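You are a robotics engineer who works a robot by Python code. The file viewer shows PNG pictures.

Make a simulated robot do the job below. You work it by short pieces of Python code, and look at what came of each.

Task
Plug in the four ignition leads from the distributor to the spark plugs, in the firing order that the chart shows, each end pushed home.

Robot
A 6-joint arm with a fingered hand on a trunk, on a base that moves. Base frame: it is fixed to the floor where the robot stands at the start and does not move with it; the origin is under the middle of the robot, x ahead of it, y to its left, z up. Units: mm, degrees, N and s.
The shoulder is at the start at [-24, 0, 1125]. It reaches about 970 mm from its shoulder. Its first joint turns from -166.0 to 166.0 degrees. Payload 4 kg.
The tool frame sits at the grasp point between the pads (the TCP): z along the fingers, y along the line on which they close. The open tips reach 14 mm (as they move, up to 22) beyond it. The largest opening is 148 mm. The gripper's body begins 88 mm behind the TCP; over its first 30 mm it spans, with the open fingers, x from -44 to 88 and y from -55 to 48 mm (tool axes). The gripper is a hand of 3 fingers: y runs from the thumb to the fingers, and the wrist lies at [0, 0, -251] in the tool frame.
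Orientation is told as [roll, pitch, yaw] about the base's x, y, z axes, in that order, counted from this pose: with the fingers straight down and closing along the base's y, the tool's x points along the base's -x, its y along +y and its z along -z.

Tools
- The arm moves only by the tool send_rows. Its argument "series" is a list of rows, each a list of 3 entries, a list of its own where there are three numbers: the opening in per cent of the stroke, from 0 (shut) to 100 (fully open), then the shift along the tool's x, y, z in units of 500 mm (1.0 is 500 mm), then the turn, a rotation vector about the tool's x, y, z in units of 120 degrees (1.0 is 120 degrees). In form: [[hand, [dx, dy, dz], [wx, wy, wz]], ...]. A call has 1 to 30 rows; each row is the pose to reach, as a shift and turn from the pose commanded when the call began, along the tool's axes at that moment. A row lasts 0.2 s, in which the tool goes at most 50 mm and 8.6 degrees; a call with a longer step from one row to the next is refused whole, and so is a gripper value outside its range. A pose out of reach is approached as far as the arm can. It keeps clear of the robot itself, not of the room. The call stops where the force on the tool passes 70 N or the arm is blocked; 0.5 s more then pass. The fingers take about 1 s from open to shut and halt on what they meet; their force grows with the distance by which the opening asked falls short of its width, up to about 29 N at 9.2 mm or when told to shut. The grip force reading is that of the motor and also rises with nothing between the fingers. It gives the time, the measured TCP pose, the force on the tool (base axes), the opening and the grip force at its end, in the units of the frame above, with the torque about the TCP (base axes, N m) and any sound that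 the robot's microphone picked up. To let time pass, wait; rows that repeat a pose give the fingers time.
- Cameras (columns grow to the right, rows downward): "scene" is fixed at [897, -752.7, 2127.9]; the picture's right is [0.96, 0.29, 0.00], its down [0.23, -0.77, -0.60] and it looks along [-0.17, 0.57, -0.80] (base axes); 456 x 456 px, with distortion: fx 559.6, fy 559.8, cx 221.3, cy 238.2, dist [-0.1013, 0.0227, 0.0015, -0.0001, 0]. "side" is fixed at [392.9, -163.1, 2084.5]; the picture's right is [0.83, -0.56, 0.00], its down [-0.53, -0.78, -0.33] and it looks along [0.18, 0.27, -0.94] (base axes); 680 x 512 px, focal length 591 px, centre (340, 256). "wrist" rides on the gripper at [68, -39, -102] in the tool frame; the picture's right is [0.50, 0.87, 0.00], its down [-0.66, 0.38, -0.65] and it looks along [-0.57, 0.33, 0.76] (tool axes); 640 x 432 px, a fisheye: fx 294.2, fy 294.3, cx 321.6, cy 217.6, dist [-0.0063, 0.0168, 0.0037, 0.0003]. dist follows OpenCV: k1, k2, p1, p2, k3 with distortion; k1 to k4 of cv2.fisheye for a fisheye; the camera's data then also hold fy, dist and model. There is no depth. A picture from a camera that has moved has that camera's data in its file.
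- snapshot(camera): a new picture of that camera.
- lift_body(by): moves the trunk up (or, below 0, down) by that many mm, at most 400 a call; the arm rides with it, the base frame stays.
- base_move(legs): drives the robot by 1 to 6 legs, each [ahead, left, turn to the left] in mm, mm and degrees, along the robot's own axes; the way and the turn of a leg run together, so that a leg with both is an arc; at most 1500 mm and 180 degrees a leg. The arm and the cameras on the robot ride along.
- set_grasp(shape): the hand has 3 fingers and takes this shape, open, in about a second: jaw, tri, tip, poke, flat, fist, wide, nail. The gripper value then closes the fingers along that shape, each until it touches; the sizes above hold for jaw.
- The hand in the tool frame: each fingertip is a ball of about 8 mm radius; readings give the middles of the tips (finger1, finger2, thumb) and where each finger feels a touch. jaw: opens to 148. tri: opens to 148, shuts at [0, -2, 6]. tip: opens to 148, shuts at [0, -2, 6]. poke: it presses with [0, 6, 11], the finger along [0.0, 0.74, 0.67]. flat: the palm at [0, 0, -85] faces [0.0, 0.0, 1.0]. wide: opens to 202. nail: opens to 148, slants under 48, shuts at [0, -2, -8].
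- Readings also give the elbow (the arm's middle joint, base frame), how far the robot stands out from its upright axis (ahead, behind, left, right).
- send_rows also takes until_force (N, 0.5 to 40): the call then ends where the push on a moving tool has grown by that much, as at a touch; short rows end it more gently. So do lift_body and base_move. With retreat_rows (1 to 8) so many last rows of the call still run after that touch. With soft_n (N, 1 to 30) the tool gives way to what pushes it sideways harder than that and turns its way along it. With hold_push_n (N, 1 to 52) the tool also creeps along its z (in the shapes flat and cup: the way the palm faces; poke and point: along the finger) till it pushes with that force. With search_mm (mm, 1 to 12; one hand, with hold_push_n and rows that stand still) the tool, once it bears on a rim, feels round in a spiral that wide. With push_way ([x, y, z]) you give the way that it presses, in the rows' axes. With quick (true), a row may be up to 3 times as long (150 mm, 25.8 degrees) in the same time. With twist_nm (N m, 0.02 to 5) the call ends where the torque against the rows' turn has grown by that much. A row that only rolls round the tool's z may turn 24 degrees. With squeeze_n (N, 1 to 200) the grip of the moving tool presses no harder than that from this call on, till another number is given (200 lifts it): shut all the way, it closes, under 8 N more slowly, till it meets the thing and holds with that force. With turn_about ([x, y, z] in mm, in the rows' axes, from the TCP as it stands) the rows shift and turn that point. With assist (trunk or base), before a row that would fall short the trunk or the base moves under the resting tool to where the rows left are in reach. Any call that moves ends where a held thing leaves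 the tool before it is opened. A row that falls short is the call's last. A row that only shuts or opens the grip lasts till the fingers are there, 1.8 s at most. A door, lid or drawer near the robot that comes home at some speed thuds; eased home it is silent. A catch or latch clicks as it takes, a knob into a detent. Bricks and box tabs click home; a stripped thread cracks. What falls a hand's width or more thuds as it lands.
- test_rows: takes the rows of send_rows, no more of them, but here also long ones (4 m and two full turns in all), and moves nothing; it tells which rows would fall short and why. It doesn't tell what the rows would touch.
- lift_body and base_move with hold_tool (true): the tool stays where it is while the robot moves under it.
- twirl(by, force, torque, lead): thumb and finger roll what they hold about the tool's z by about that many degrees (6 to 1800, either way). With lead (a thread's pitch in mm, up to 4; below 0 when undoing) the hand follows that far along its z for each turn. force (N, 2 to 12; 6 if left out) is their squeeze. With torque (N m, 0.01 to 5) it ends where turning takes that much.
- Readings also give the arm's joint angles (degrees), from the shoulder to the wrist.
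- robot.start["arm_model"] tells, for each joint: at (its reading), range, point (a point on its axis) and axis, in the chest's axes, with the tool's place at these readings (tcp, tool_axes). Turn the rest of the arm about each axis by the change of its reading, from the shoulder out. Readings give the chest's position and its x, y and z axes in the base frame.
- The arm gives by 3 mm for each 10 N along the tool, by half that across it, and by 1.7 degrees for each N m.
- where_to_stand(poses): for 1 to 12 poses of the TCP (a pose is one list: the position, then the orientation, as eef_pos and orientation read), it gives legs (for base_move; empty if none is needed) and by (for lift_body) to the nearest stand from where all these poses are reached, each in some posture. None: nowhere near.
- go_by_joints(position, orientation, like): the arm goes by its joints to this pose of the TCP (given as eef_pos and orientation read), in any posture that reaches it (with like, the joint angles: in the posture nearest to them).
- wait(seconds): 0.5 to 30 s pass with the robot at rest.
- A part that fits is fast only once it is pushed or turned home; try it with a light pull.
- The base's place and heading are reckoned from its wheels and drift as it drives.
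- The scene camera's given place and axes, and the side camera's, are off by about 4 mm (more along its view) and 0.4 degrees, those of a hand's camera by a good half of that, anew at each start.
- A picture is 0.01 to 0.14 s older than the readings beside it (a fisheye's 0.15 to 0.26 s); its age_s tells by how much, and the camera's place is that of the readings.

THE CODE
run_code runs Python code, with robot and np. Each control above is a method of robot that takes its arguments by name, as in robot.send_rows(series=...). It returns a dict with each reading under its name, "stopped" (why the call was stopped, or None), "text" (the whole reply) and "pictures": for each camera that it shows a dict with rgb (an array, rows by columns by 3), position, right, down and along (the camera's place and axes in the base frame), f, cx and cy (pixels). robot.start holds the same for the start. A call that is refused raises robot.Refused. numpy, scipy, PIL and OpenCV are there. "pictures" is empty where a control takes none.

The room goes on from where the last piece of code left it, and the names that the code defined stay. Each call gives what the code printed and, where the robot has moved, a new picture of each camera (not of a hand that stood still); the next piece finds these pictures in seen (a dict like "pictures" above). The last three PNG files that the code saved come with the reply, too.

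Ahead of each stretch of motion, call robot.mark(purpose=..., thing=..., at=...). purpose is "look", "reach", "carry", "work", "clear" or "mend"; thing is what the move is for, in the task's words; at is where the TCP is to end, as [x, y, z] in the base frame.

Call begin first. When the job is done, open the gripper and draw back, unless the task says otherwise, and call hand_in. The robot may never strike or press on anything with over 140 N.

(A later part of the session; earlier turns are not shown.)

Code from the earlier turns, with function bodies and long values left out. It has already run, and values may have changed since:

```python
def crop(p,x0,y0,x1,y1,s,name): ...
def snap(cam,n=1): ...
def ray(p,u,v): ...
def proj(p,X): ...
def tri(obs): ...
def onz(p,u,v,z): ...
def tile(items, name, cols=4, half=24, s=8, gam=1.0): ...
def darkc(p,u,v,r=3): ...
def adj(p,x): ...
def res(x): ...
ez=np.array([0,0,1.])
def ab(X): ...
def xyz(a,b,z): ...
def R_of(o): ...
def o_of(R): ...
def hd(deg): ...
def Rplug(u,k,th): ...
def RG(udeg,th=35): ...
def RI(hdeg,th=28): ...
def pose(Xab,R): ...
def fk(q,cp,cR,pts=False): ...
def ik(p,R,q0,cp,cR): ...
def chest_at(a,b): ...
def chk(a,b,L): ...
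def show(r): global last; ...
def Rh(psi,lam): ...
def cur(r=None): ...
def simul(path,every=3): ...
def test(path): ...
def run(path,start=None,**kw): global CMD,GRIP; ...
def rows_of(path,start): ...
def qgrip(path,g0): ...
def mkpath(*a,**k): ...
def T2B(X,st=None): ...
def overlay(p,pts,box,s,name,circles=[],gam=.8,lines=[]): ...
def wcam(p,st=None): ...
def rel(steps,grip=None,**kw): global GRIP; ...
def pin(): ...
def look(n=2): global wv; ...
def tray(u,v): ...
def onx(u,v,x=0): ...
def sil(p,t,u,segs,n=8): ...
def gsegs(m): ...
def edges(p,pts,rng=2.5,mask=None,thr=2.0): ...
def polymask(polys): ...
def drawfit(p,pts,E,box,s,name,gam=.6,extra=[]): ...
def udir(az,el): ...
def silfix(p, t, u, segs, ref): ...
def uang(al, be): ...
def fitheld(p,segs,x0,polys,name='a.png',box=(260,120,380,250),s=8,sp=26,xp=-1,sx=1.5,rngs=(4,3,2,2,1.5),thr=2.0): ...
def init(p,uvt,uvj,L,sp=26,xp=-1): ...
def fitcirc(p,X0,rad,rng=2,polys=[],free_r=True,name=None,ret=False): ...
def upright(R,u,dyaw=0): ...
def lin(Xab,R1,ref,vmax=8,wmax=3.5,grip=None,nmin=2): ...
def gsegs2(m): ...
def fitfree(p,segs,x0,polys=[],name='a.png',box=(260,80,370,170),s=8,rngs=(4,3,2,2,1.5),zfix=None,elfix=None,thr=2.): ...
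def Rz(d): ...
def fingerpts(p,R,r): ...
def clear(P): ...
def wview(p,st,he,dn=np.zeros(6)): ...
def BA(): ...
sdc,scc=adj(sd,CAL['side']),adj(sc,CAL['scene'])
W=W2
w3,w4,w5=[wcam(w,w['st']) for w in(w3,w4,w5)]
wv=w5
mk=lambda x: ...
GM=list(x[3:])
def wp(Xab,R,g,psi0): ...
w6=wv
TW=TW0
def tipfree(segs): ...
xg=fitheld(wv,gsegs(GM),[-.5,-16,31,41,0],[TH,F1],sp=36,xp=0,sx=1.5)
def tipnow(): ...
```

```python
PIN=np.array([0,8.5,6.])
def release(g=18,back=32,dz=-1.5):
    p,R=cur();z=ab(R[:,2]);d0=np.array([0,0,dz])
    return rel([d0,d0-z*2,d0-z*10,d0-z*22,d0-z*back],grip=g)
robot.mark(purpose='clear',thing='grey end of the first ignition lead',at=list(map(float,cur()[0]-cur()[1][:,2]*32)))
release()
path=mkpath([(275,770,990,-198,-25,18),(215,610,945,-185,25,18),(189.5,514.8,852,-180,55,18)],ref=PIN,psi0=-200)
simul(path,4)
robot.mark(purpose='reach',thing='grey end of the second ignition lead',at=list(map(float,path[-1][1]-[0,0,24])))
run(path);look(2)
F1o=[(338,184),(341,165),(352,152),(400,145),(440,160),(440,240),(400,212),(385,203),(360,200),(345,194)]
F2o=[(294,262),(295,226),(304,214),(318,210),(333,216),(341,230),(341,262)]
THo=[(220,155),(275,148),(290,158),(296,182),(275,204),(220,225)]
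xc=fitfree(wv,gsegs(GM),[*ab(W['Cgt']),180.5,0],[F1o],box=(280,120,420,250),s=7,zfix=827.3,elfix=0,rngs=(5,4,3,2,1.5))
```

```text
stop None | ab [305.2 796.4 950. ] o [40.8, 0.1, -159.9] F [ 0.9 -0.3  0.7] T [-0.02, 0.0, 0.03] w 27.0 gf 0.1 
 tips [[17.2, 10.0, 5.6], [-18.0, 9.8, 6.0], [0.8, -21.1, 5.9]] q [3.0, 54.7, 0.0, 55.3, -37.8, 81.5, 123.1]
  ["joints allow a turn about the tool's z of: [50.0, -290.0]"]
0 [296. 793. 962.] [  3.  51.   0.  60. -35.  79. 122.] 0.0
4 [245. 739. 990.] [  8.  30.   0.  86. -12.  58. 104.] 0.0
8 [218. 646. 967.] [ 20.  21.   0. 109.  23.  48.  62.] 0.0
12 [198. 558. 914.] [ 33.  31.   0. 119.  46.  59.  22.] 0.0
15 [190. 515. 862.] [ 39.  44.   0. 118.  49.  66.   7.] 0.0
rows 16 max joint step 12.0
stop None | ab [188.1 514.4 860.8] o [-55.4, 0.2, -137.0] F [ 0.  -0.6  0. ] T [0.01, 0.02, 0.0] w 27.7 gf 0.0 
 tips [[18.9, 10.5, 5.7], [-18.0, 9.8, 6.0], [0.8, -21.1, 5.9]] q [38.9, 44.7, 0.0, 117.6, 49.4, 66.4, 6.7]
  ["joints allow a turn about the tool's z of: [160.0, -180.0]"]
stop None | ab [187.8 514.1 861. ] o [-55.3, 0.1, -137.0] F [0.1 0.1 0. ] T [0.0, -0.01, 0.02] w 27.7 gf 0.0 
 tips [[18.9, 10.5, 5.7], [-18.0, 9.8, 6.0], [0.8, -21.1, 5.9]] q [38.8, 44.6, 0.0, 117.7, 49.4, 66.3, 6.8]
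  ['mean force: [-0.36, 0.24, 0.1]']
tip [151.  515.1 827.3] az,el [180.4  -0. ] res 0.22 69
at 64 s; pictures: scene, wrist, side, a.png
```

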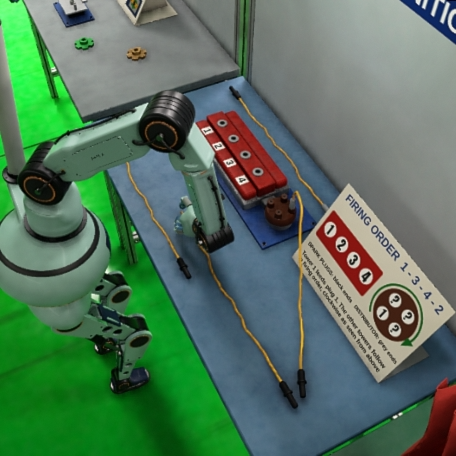

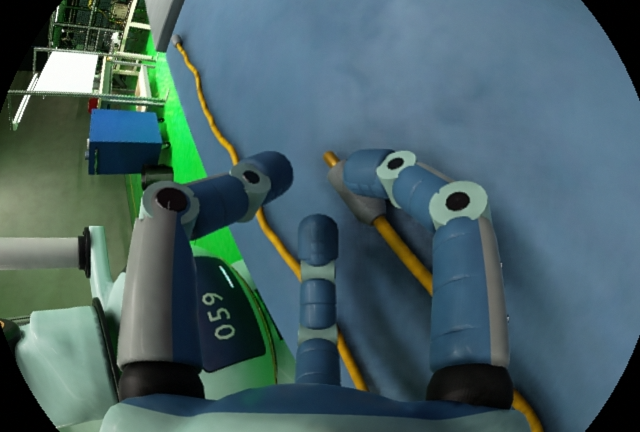

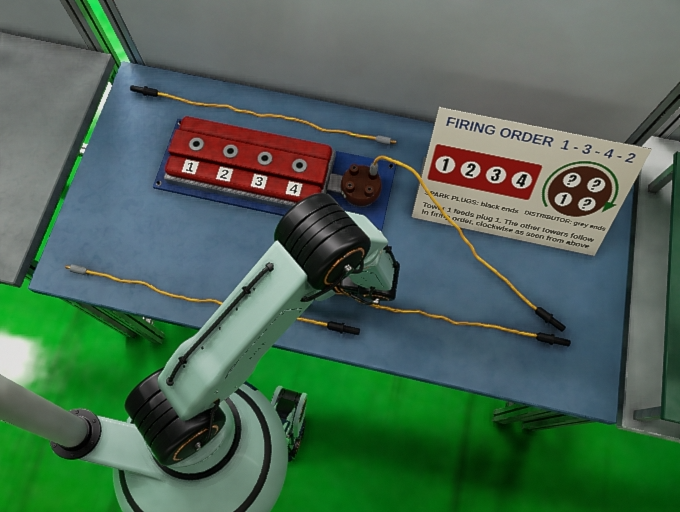

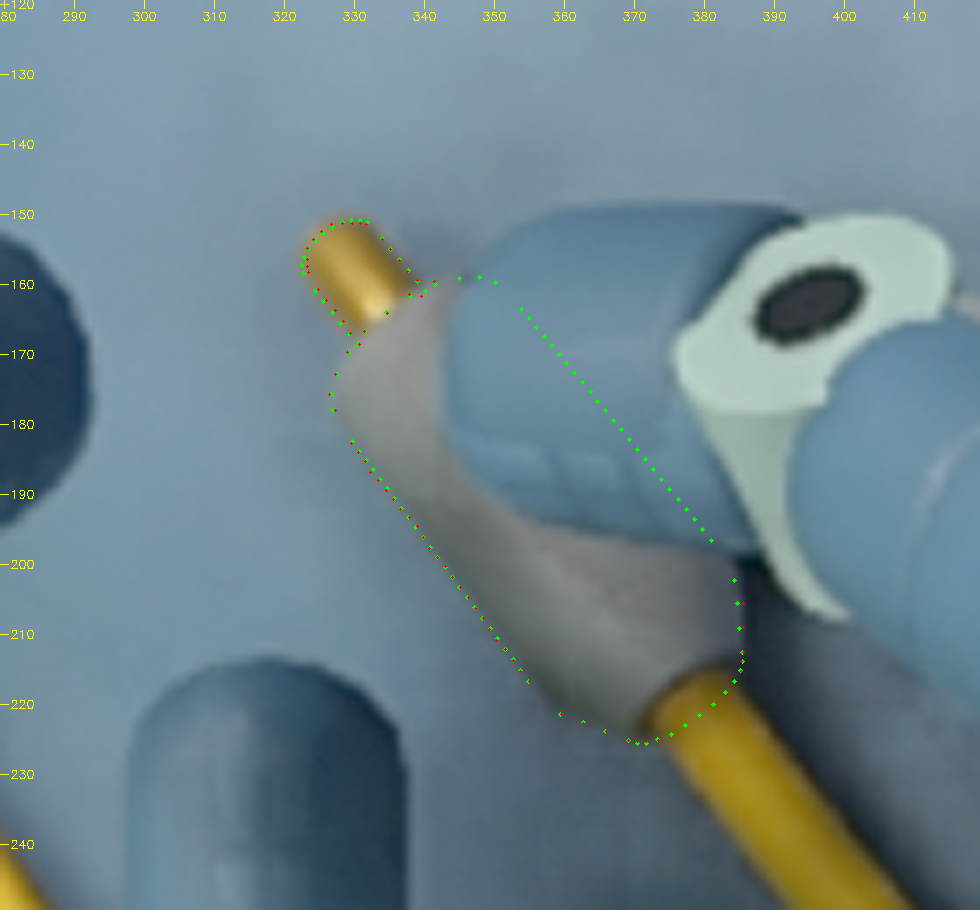

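```python
def grasp_pose(x,s,th=35):
    u=udir(x[3],0);return xyz(*x[:3])-s*udir(x[3],x[4]),Rplug(u,ez,th)
pt,Rg=grasp_pose(xc,35.)
tg=ab(pt);tg[2]=831.2
run(lin(tg,Rg,PIN,vmax=8))
e=ab(pt)-pin();print('err',e)
ex=np.array([e[0],e[1],0]);zz=pin()[2]
rel([ex+[0,0,829.6-zz],ex+[0,0,828.3-zz],ex+[0,0,827-zz],ex+[0,0,826.5-zz],ex+[0,0,826.5-zz]],grip=[18,13,13,13,13])
print(pin())
overlay(wcam(snap('wrist',2)),[],(220,90,400,270),6,'a.png',gam=.6)
```

```text
stop None | ab [187.9 515.1 841.5] o [-54.8, -0.1, -136.5] F [-1.1 -0.5 -1.2] T [-0.04, 0.0, 0.0] w 27.7 gf 0.1 
 tips [[18.9, 10.5, 5.7], [-18.0, 9.8, 6.0], [0.8, -21.1, 5.9]] q [38.2, 47.3, 0.0, 116.3, 49.7, 65.0, 6.0]
  ["joints allow a turn about the tool's z of: [160.0, -170.0]"]
err [-1.8  0.2 -3.8]
stop None | ab [187.3 514.8 836.8] o [-54.8, -0.1, -136.5] F [0.4 0.2 0.6] T [0.01, 0.03, 0.02] w 20.5 gf 4.7 
 tips [[14.7, 6.0, 5.0], [-13.4, 5.0, 4.5], [0.0, -12.5, 2.9]] q [37.9, 47.9, 0.0, 116.3, 50.3, 64.5, 5.6]
  ['touch: [[9.1, 7.1, 5.1], [-6.8, 7.2, 4.9], -]', "joints allow a turn about the tool's z of: [160.0, -170.0]"]
[187.3 514.8 826.4]
at 66 s; pictures: scene, wrist, side, a.png
```

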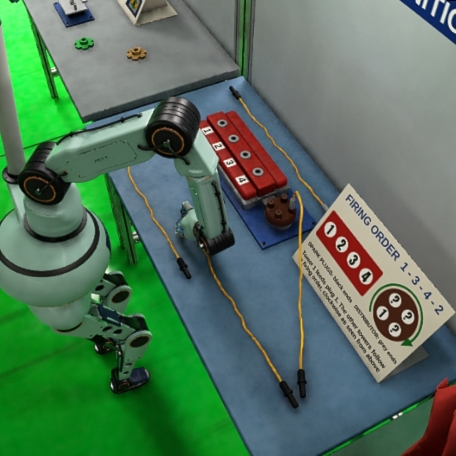

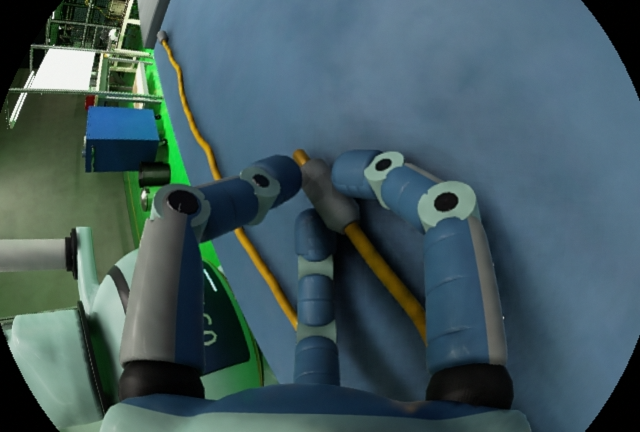

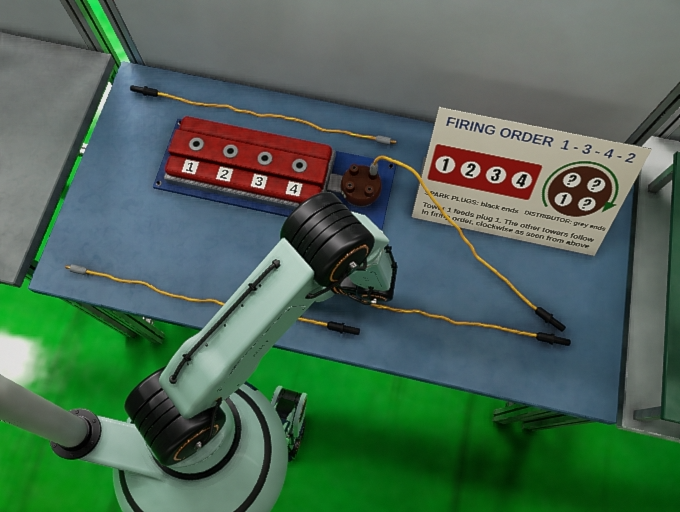

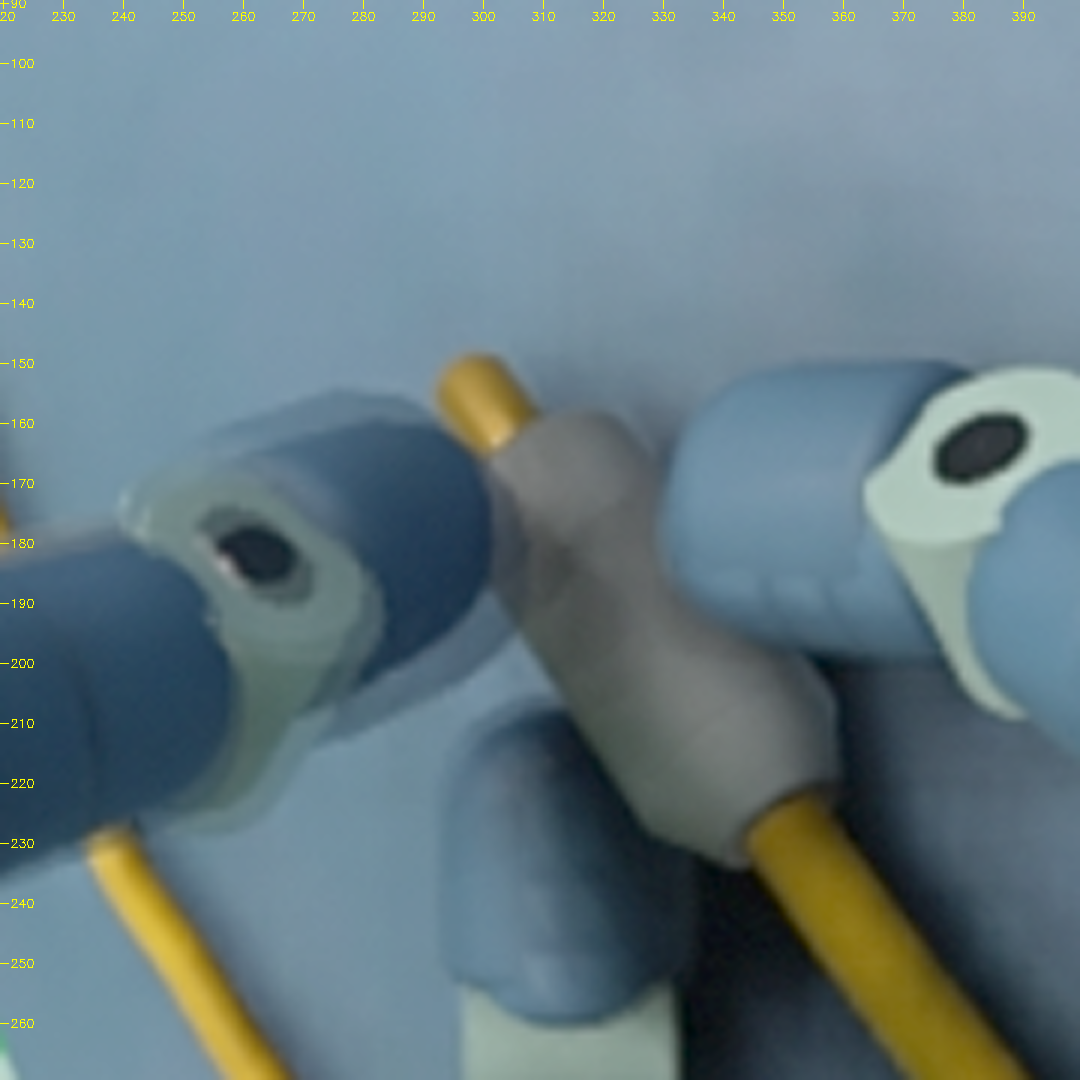

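```python
look(2)
TH=[(240,176),(262,170),(280,162),(296,160),(307,166),(314.5,178),(315,194),(309,205),(295,215),(240,238)]
F1=[(326,180),(329,167),(338,156),(352,149),(400,148),(400,215),(372,202),(350,201),(336,197),(329,190)]
xg=fitheld(wv,gsegs(GM),[1,-12,35,35,0],[TH,F1],sp=36,xp=0,sx=3)
def depth(x):
    u=uang(*x[3:5]);k=np.array([0,-u[2],u[1]]);k/=np.linalg.norm(k)
    for n,t in zip(('f1','f2','th'),last['fingertips']):
        d=np.array(t)-x[:3];print(n,'s',round(-d@u,1),'above axis',round(d@k,1),'side',round(d@np.cross(u,k),1))
depth(xg)
```

```text
stop None | ab [188.3 516.  838.2] o [-54.8, 0.0, -136.5] F [0.3 1.2 6.3] T [0.01, 0.02, -0.01] w 17.8 gf 0.0 
 tips [[16.5, 8.5, 5.7], [-15.6, 8.2, 6.1], [0.4, -16.6, 6.3]] q [37.9, 47.7, 0.0, 116.3, 50.2, 64.7, 5.7]
  ['mean force: [1.2, 0.73, 5.27]', 'touch: [[13.9, 11.9, 9.0], [-16.5, 14.4, 11.7], -]']
tool tip [  1.1 -11.5  34.3] al,be [35.6 -0.3] sd [0.2 0.1 0.4 0.6 0.5] pinch [1.2 9.5 5. ] res 0.16 56
table tip [153.6 516.8 827.8] tilt a,b deg [-57.3  -0.7]
f1 s 35.0 above axis 0.4 side 15.3
f2 s 34.3 above axis 0.4 side -16.8
th s 19.8 above axis 20.5 side -0.8
at 67 s; pictures: scene, wrist, side, a.png
```

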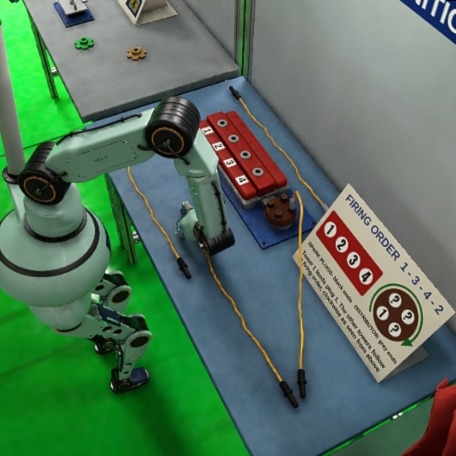

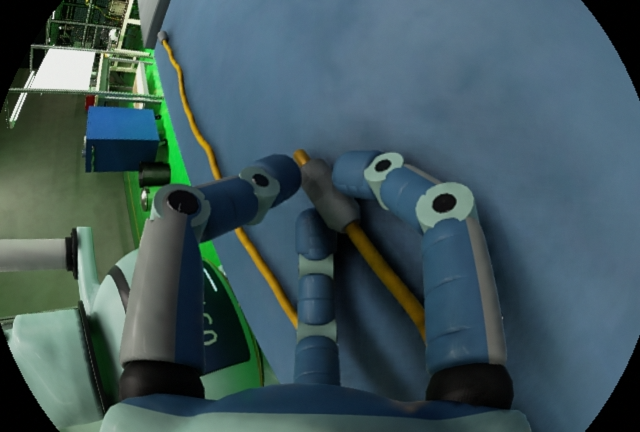

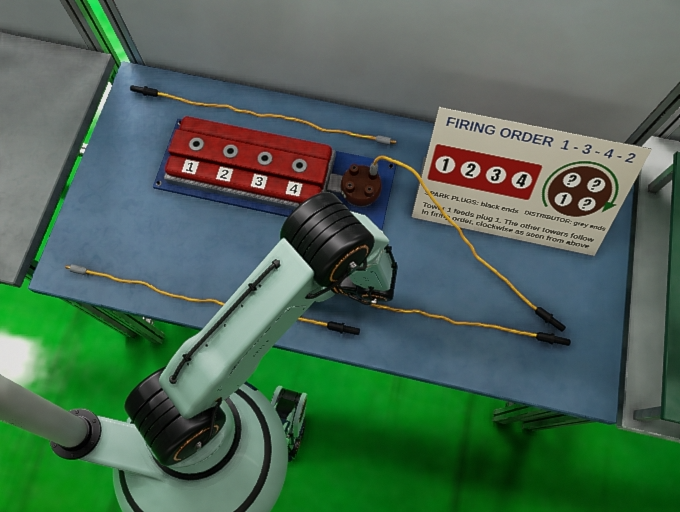

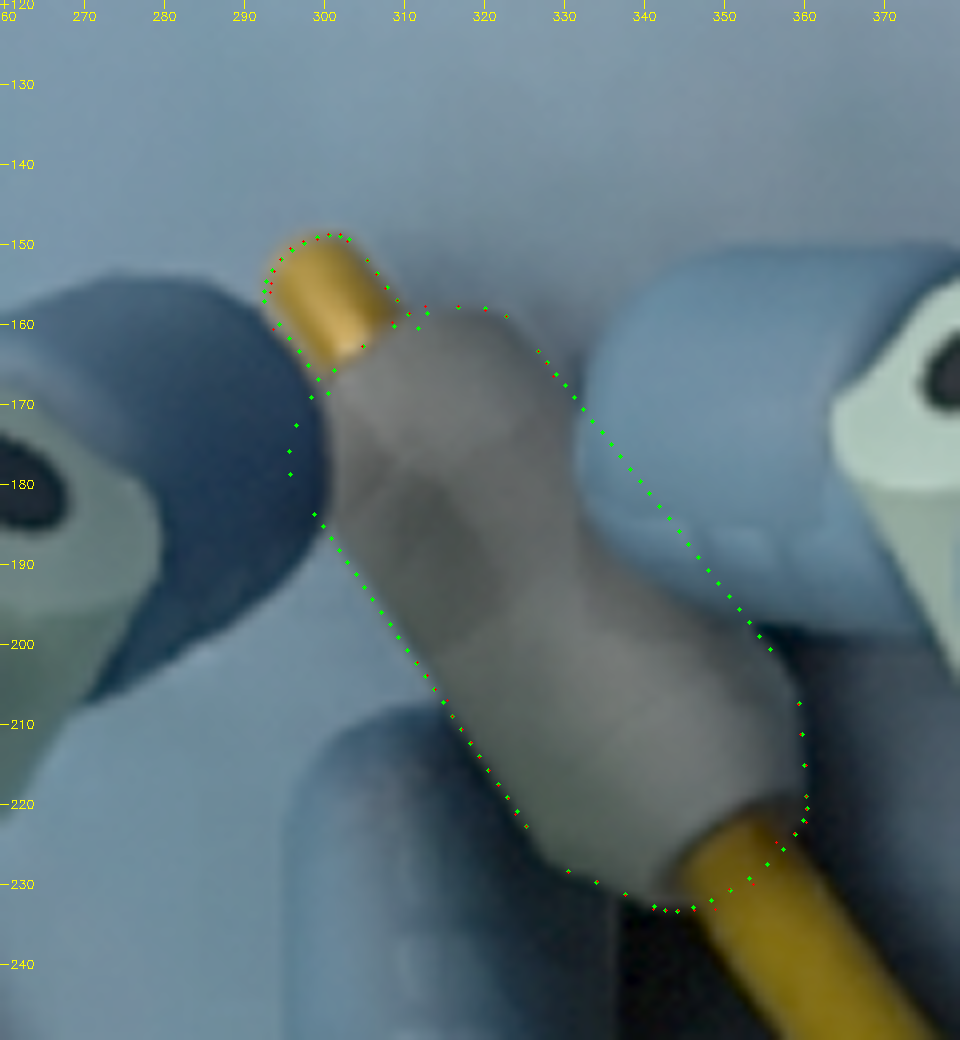

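```python
rel([(0,0,0),(0,0,0)],grip=0,squeeze_n=14)
look(2)
xg=fitheld(wv,gsegs(GM),xg,[TH,F1],sp=36,xp=0,sx=3);depth(xg)
```

```text
stop None | ab [186.5 515.7 837.1] o [-54.8, -0.1, -136.5] F [-0.6  1.3  2. ] T [0.02, 0.04, -0.02] w 10.9 gf 14.5 
 tips [[14.3, 6.3, 5.5], [-11.7, 4.5, 5.4], [-0.2, -8.4, 5.3]] q [37.9, 47.9, 0.0, 116.3, 50.3, 64.6, 5.6]
  ['mean force: [0.42, 0.22, 3.59]', 'touch: [[8.6, 6.8, 6.5], [-7.4, 5.1, 4.7], [0.9, -4.0, 8.5]]', "joints allow a turn about the tool's z of: [160.0, -170.0]"]
stop None | ab [186.4 515.7 837.2] o [-54.8, -0.1, -136.5] F [-0.7  0.8  1.6] T [0.02, 0.02, 0.01] w 10.9 gf 14.0 
 tips [[14.3, 6.3, 5.5], [-11.7, 4.5, 5.4], [-0.2, -8.4, 5.3]] q [37.9, 47.9, 0.0, 116.3, 50.3, 64.6, 5.6]
  ['mean force: [-0.19, 0.37, 2.3]', 'touch: [[9.0, 6.7, 6.1], [-7.0, 5.5, 4.6], [1.4, -4.0, 7.7]]']
tool tip [  2.5 -11.6  33.2] al,be [35.6  1. ] sd [0.2 0.1 0.3 0.6 0.4] pinch [1.9 9.3 3.9] res 0.18 57
table tip [152.6 517.9 827.6] tilt a,b deg [-57.3   0.6]
f1 s 32.7 above axis 1.6 side 12.4
f2 s 32.2 above axis 3.1 side -13.6
th s 24.6 above axis 13.6 side -2.3
at 69 s; pictures: scene, wrist, side, a.png
```

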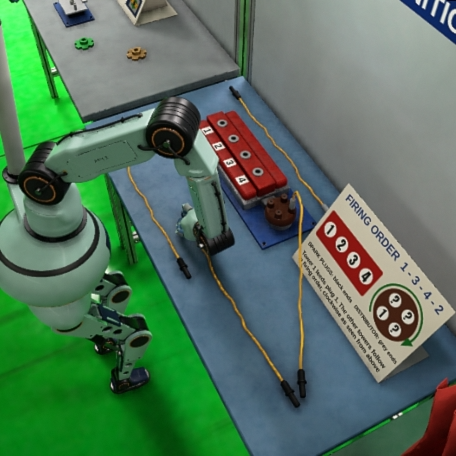

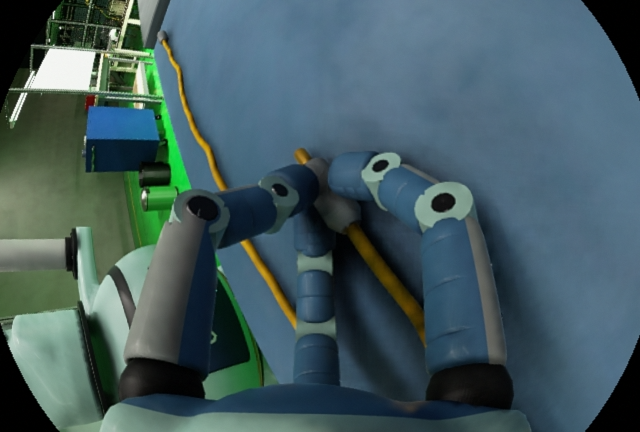

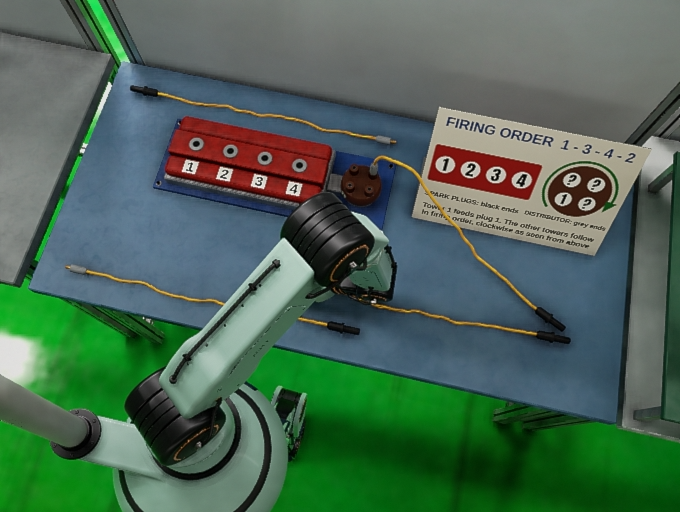

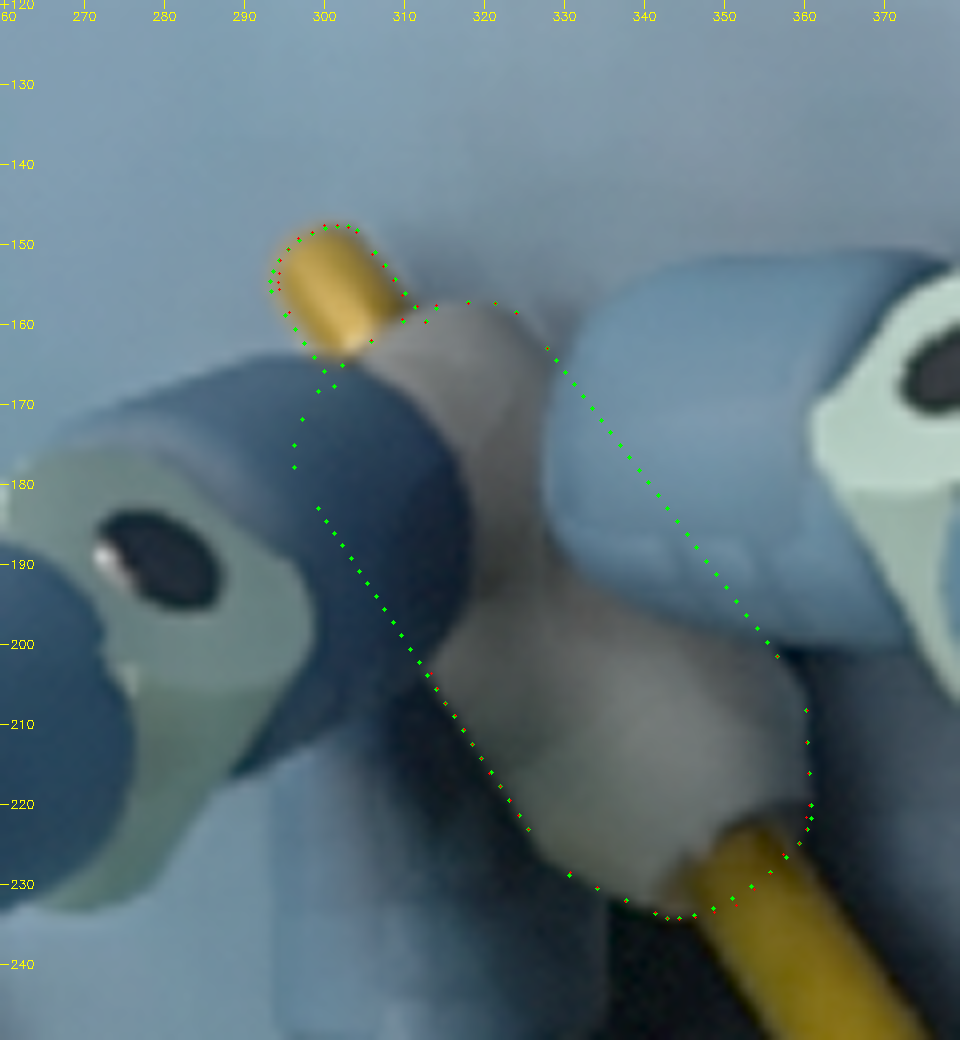

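```python
TIP=xg[:3].copy();t0=tipnow()
path=mkpath([(t0[0]+8,t0[1]+8,865,-180,46,0),(250,650,938,-177,0,0),(322,728,935,-174,-31,0),(333.8,740.3,916,-174,-36,0)],ref=TIP,psi0=-180,vmax=34,wmax=6.5)
simul(path,4)
robot.mark(purpose='carry',thing='grey end of the second ignition lead',at=list(map(float,path[-1][1])))
run(path);look(3)
TH=[(240,180),(266,171),(280,165),(298,162),(311,167),(319,178),(320,194),(314,205),(298,216),(240,238)]
xg=fitheld(wv,gsegs(GM),xg,[TH,F1],sp=33,xp=1.3,sx=1.5);depth(xg)
c=fitcirc(wv,TW['T2'],3.7,2);print(c,fitcirc(wv,TW['T2'],10,2),fitcirc(wv,TW['T1'],3.7,2))
overlay(wv,[xyz(*t) for t in TW.values()],(200,70,420,290),5,'b.png',gam=.6)
```

```text
0 [188. 517. 852.] [ 37.  44.   0. 119.  50.  63.   7.] 0.0
4 [215. 562. 930.] [ 30.  24.   0. 120.  37.  52.  31.] 0.0
8 [254. 634. 969.] [ 19.  20.   0. 109.  10.  46.  62.] 0.0
12 [293. 694. 972.] [ 11.  25.   0. 102. -24.  44.  92.] 0.0
16 [324. 737. 950.] [  6.  34.   0.  97. -51.  47. 116.] 0.0
rows 17 max joint step 8.9
stop None | ab [323.2 736.8 950.1] o [35.8, 0.1, -130.7] F [-0.4  0.3  0.6] T [0.01, 0.04, 0.01] w 9.3 gf 13.9 
 tips [[12.8, 5.8, 4.1], [-9.6, 4.8, 4.6], [0.4, -2.9, 3.3]] q [6.0, 33.6, 0.0, 96.5, -50.5, 47.0, 115.8]
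  ['touch: [[7.9, 8.4, 9.3], [-4.9, 7.1, 7.0], -]', "joints allow a turn about the tool's z of: [50.0, -290.0]"]
stop None | ab [322.9 736.6 950.3] o [35.8, 0.1, -130.7] F [0.1 0.4 0.1] T [-0.01, -0.04, 0.02] w 8.3 gf 12.5 
 tips [[8.7, 3.8, 2.7], [-7.9, 5.4, 3.5], [0.6, -2.9, 2.1]] q [6.0, 33.5, 0.0, 96.6, -50.5, 46.9, 115.8]
  ['mean force: [-0.23, 0.19, -0.34]']
tool tip [-10.5   7.5  38.6] al,be [  4.8 -15.8] sd [0.6 0.4 1.  0.8 0.4] pinch [-1.5 10.2  7. ] res 0.31 27
table tip [352.6 729.3 923.4] tilt a,b deg [ 29.9 -12.4]
f1 s 39.4 above axis 6.7 side 8.8
f2 s 34.2 above axis 5.1 side -7.0
th s 37.2 above axis 13.4 side 1.0
(array([333.5, 740.9, 902.9]), np.float64(3.627408657826957)) (array([333.1, 741.1, 902.9]), np.float64(9.958463581883233)) (array([289.4, 740.3, 902.4]), np.float64(3.7993939463176774))
at 75 s; pictures: scene, wrist, side, a.png, b.png
```

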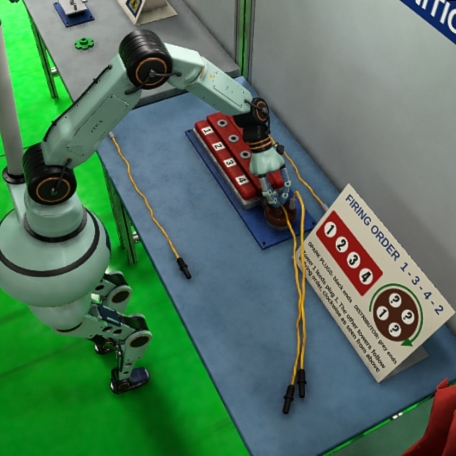

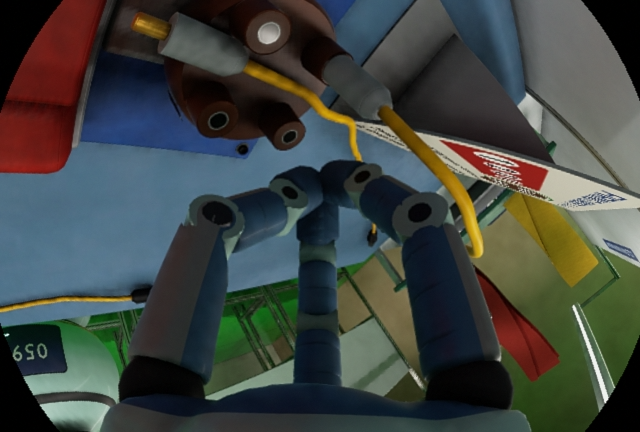

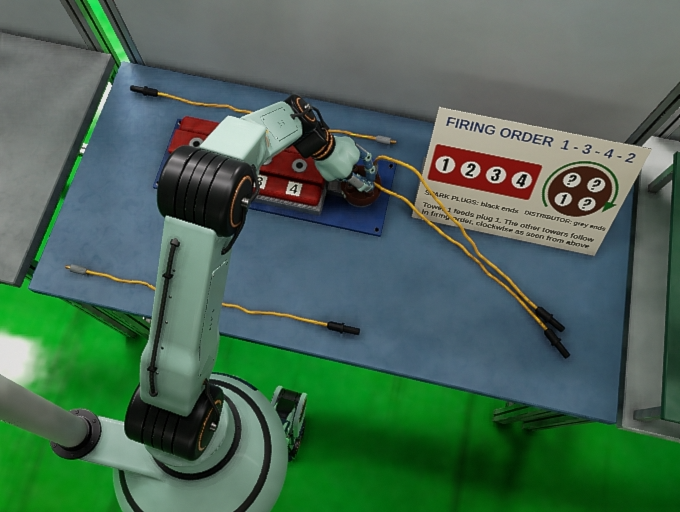

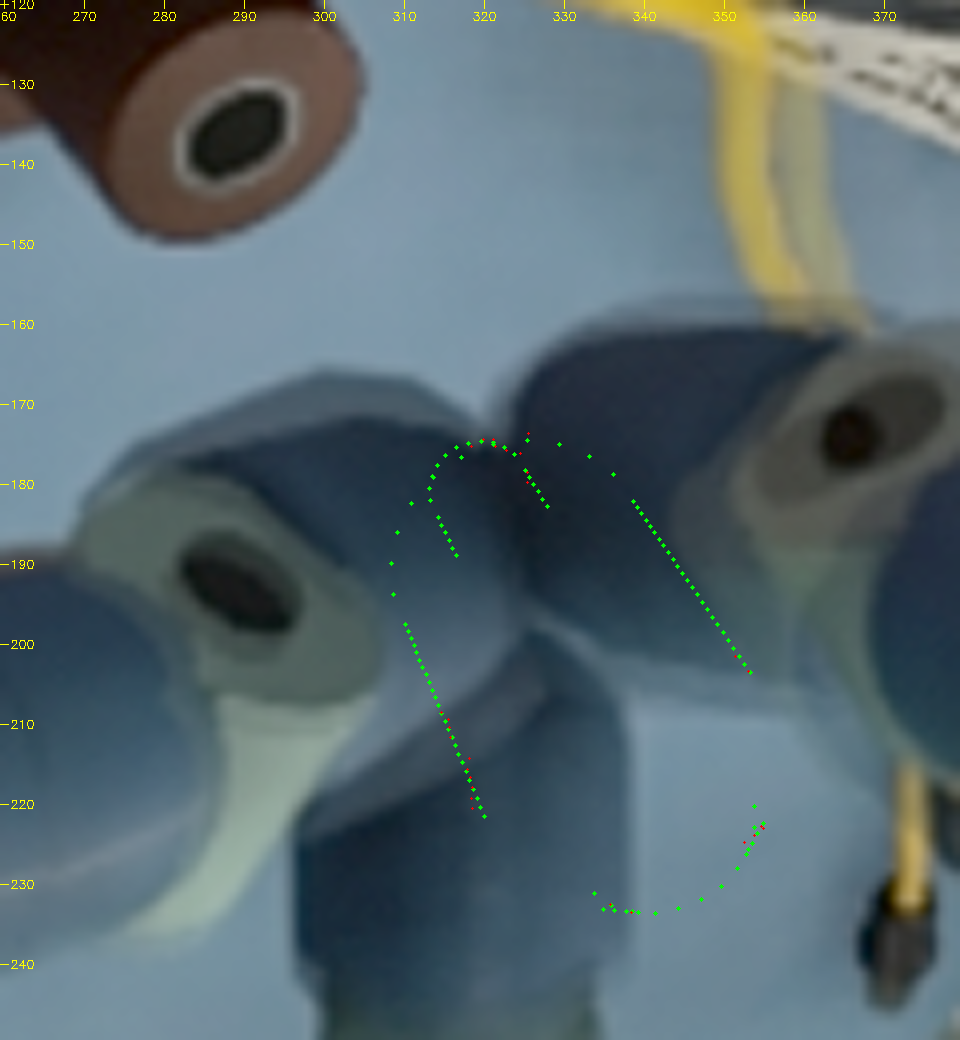

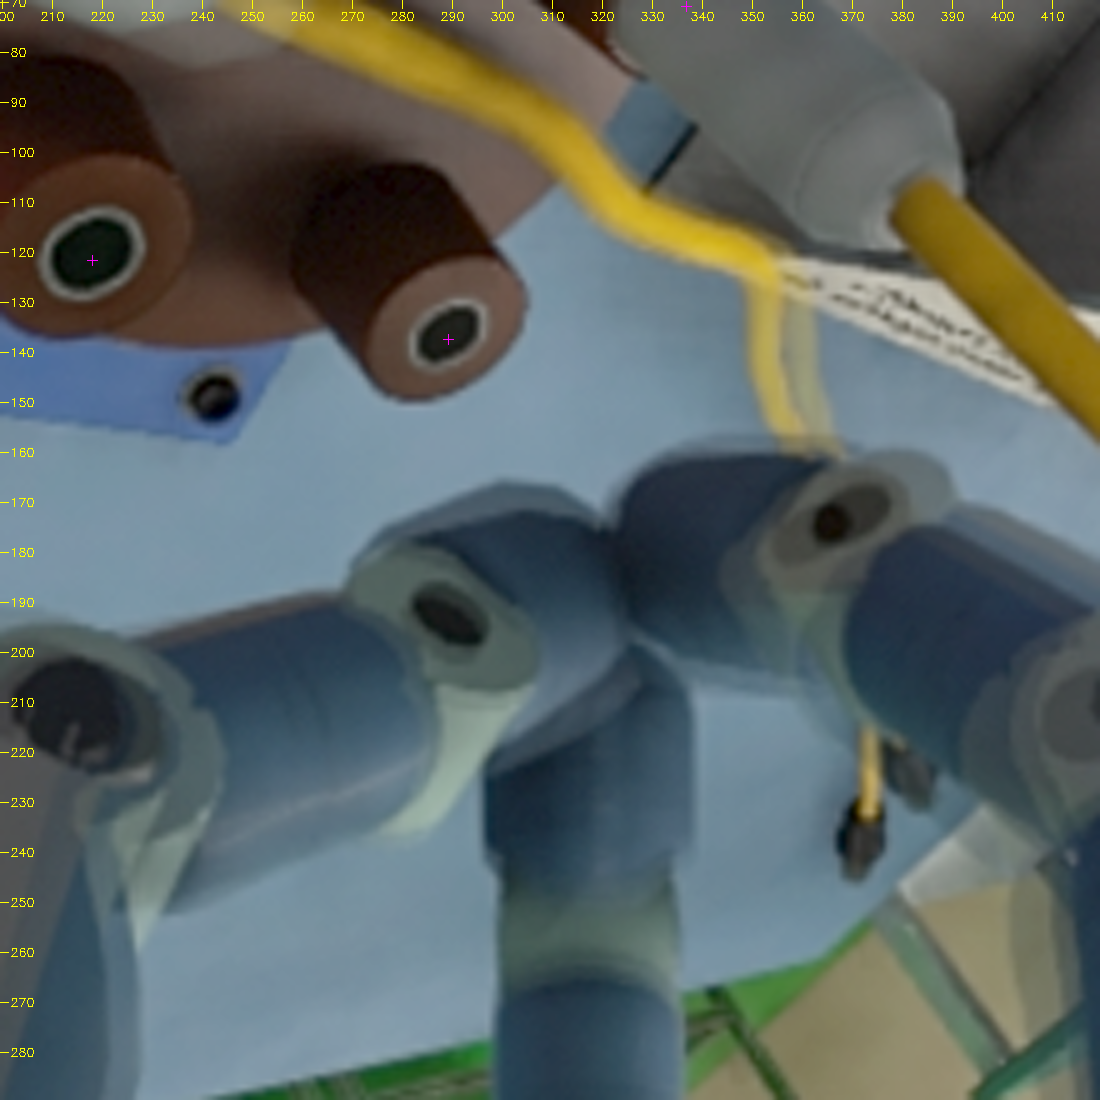

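```python
look(3)
s1=snap('side',3);c1=snap('scene',3)
tile([(s1,362,182),(c1,280,208)],'b.png',cols=2,half=40,s=7,gam=.7)
overlay(wv,[xyz(*t) for t in TW.values()],(110,0,400,170),4,'a.png',gam=.6)
```

```text
stop None | ab [322.9 736.6 950.3] o [36.1, 0.2, -130.7] F [0.5 0.1 0.8] T [0.01, -0.02, 0.04] w 0.2 gf 14.2 
 tips [[6.3, 5.8, 6.3], [-5.9, 4.4, 7.6], [-0.6, -3.0, 6.3]] q [6.0, 33.5, 0.0, 96.6, -50.5, 47.0, 115.8]
  ['mean force: [0.1, -0.36, -0.26]']
at 76 s; pictures: scene, wrist, side, b.png, a.png
```

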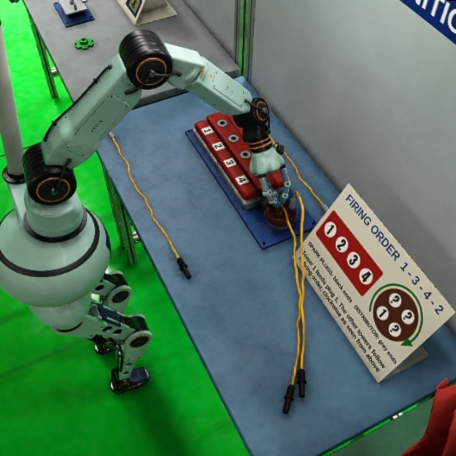

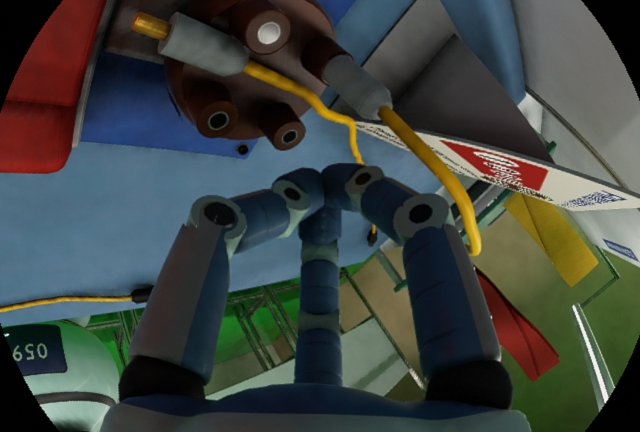

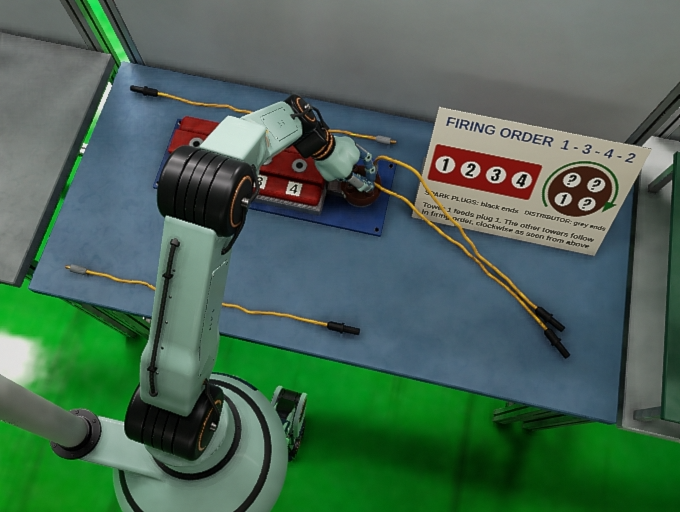

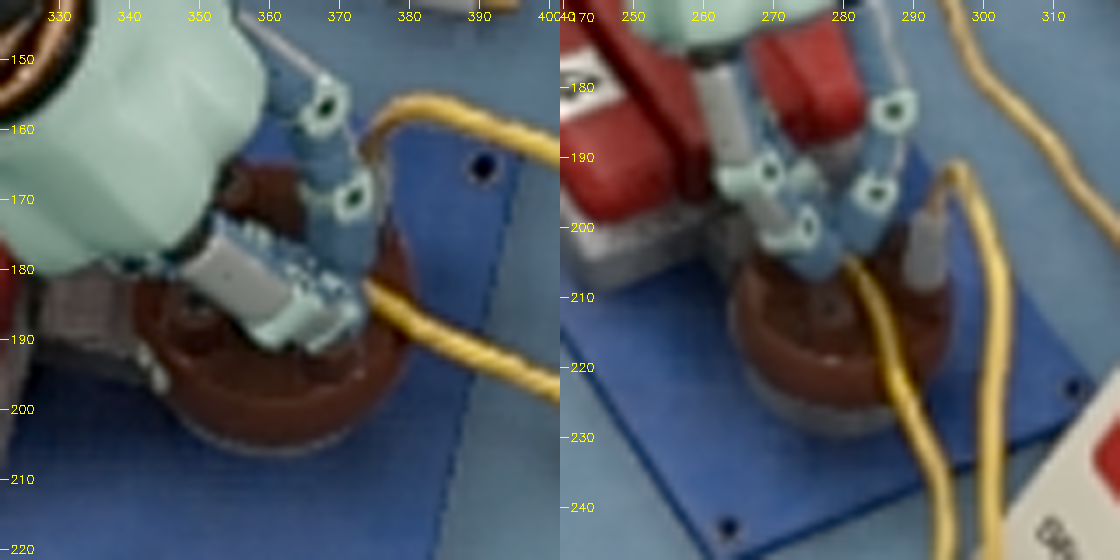

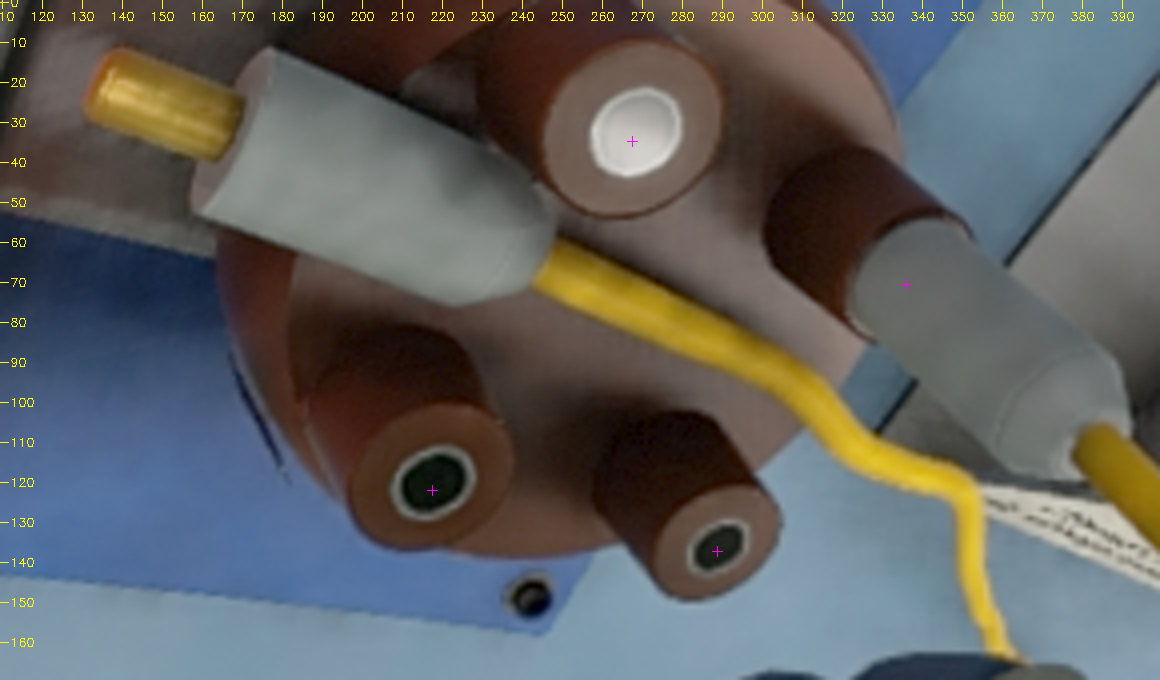

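```python
w7=wv
def gsegs3(m):
    rp,Lp,rb,Lc,L,rt=m
    return [('side',1.5,rp,Lp-1,rp),('rim',0.3,rp-.3,'far'),('rim',Lp,rb,'near'),('side',Lp,rb,Lc,rb),('side',Lc,rb,L,rt),('rim',L,rt,'near')]
def initw(p,uvt,uvj,L,zj):
    j=onz(p,*uvj,zj);o,d=ray(p,*uvt);b=(o-j)@d;c=(o-j)@(o-j)-L*L;disc=b*b-c
    out=[]
    for k in(-b-np.sqrt(max(disc,0)),-b+np.sqrt(max(disc,0))):
        t=o+k*d;e=ab(t-j);out.append(np.r_[ab(t),np.degrees(np.arctan2(e[1],e[0])),np.degrees(np.arcsin(e[2]/np.linalg.norm(e)))])
    return out
for zj in(895,900,905):print(initw(wv,(135.5,20.5),(243,64),49,zj))
xc=fitfree(wv,gsegs3(GM),initw(wv,(135.5,20.5),(243,64),49,900)[0],box=(115,0,265,95),s=7,rngs=(5,4,3,2,1.5))
uc=udir(*xc[3:])
for s in(0,13,25,35,43,49):print(s,ab(xyz(*xc[:3])-s*uc))
print('cap top',[ (z,fitcirc(wv,[333.5,784.4,z],10,3,[[(325,52),(400,52),(400,130),(318,80)]])) for z in(884,887)])
print(ab(onz(sdc,334,149,902)),ab(onz(sdc,326,186,902)),ab(onz(sdc,325,204,880)))
```

```text
[array([241.9, 768.6, 888. , 178. ,  -8.1]), array([241.9, 768.6, 888. , 178. ,  -8.1])]
[array([239.7, 772.4, 904.5, 175. ,   5.3]), array([ 242.7,  767.2,  882.1, -178.7,  -21.5])]
[array([238.1, 775.2, 916.3, 173.1,  13.4]), array([ 242.9,  766.9,  880.8, -176.5,  -29.5])]
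tip [240.5 770.3 895.1] az,el [176.4  -0.4] res 0.16 101
0 [240.5 770.3 895.1]
13 [253.5 769.5 895.2]
25 [265.5 768.8 895.3]
35 [275.5 768.2 895.4]
43 [283.4 767.7 895.5]
49 [289.4 767.3 895.5]
cap top [(884, (array([334. , 785.4, 884. ]), np.float64(10.994485371648071))), (887, (array([331.4, 785.8, 887. ]), np.float64(10.747133143831773)))]
[236.1 819.1 902. ] [240.1 725.3 902. ] [245.4 692.1 880. ]
at 76 s; pictures: a.png
```

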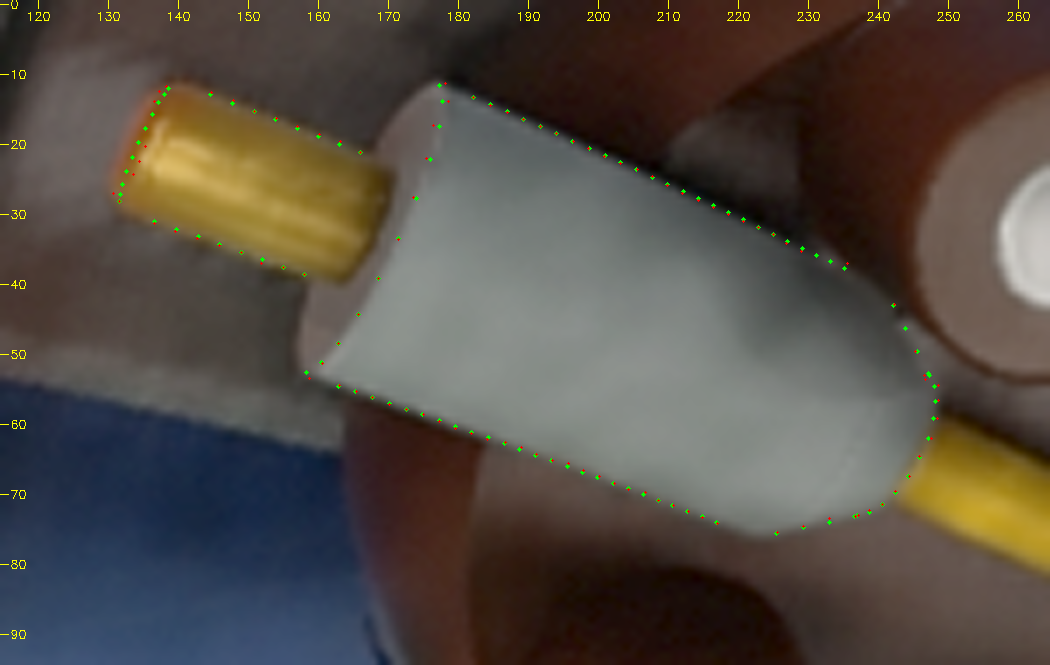

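```python
pairs={'ridge front right':((140+735/4,70+457/4),(170+443/5,70+597/5)),'ridge back right':((140+755/4,70+357/4),(170+527/5,70+563/5)),'ridge front left':((140+113/4,70+330/4),(170+183/5,70+230/5)),'plate fr':((140+965/4,70+658/4),(170+463/5,70+890/5))}
for k,(a_,b_) in pairs.items():
    X,e=tri([(sdc,a_[0]-.4,a_[1]-.4),(scc,b_[0]-.4,b_[1]-.4)]);print(k,ab(X),e)
for r_,dip,pip in((24,(245.5,173.5),(166,198.5)),(21,(250,177),(170,199.5)),(16.6,(261,180.5),(181,202))):
    print(r_,onx(*dip,8),onx(*pip,8))
ridge=[xyz(229,734,901),xyz(229,790,901),xyz(150,790,901),xyz(150,734,901),xyz(229,734,901)]
cover=[xyz(229,702,891),xyz(229,822,891),xyz(150,822,891),xyz(150,702,891),xyz(229,702,891)]
def dens(L):return np.vstack([np.linspace(a,b,10) for a,b in zip(L[:-1],L[1:])])
t=np.linspace(0,2*np.pi,50);cap=np.array([xyz(311.7+43*np.cos(a),762+43*np.sin(a),886) for a in t])
overlay(w4,[],(0,0,320,300),3,'a.png',lines=[dens(ridge),dens(cover),cap],gam=.6)
overlay(w6,[],(200,180,460,380),4,'b.png',lines=[dens(ridge),dens(cover),cap],gam=.7)
```

```text
ridge front right [233.1 729.9 901.5] [0.5, 0.5]
ridge back right [229.4 790.6 900.7] [1.8, 1.8]
ridge front left [-128.6  729.7  896.9] [1.7, 1.7]
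plate fr [380.7 669.3 830.3] [0.6, 0.6]
24 [  8. -34. -11.] [  8.  -54.1 -38.6]
21 [  8.  -32.  -11.9] [  8.  -52.8 -38.3]
16.6 [  8.  -27.6 -11.1] [  8.  -49.5 -37.5]
at 76 s; pictures: a.png, b.png
```

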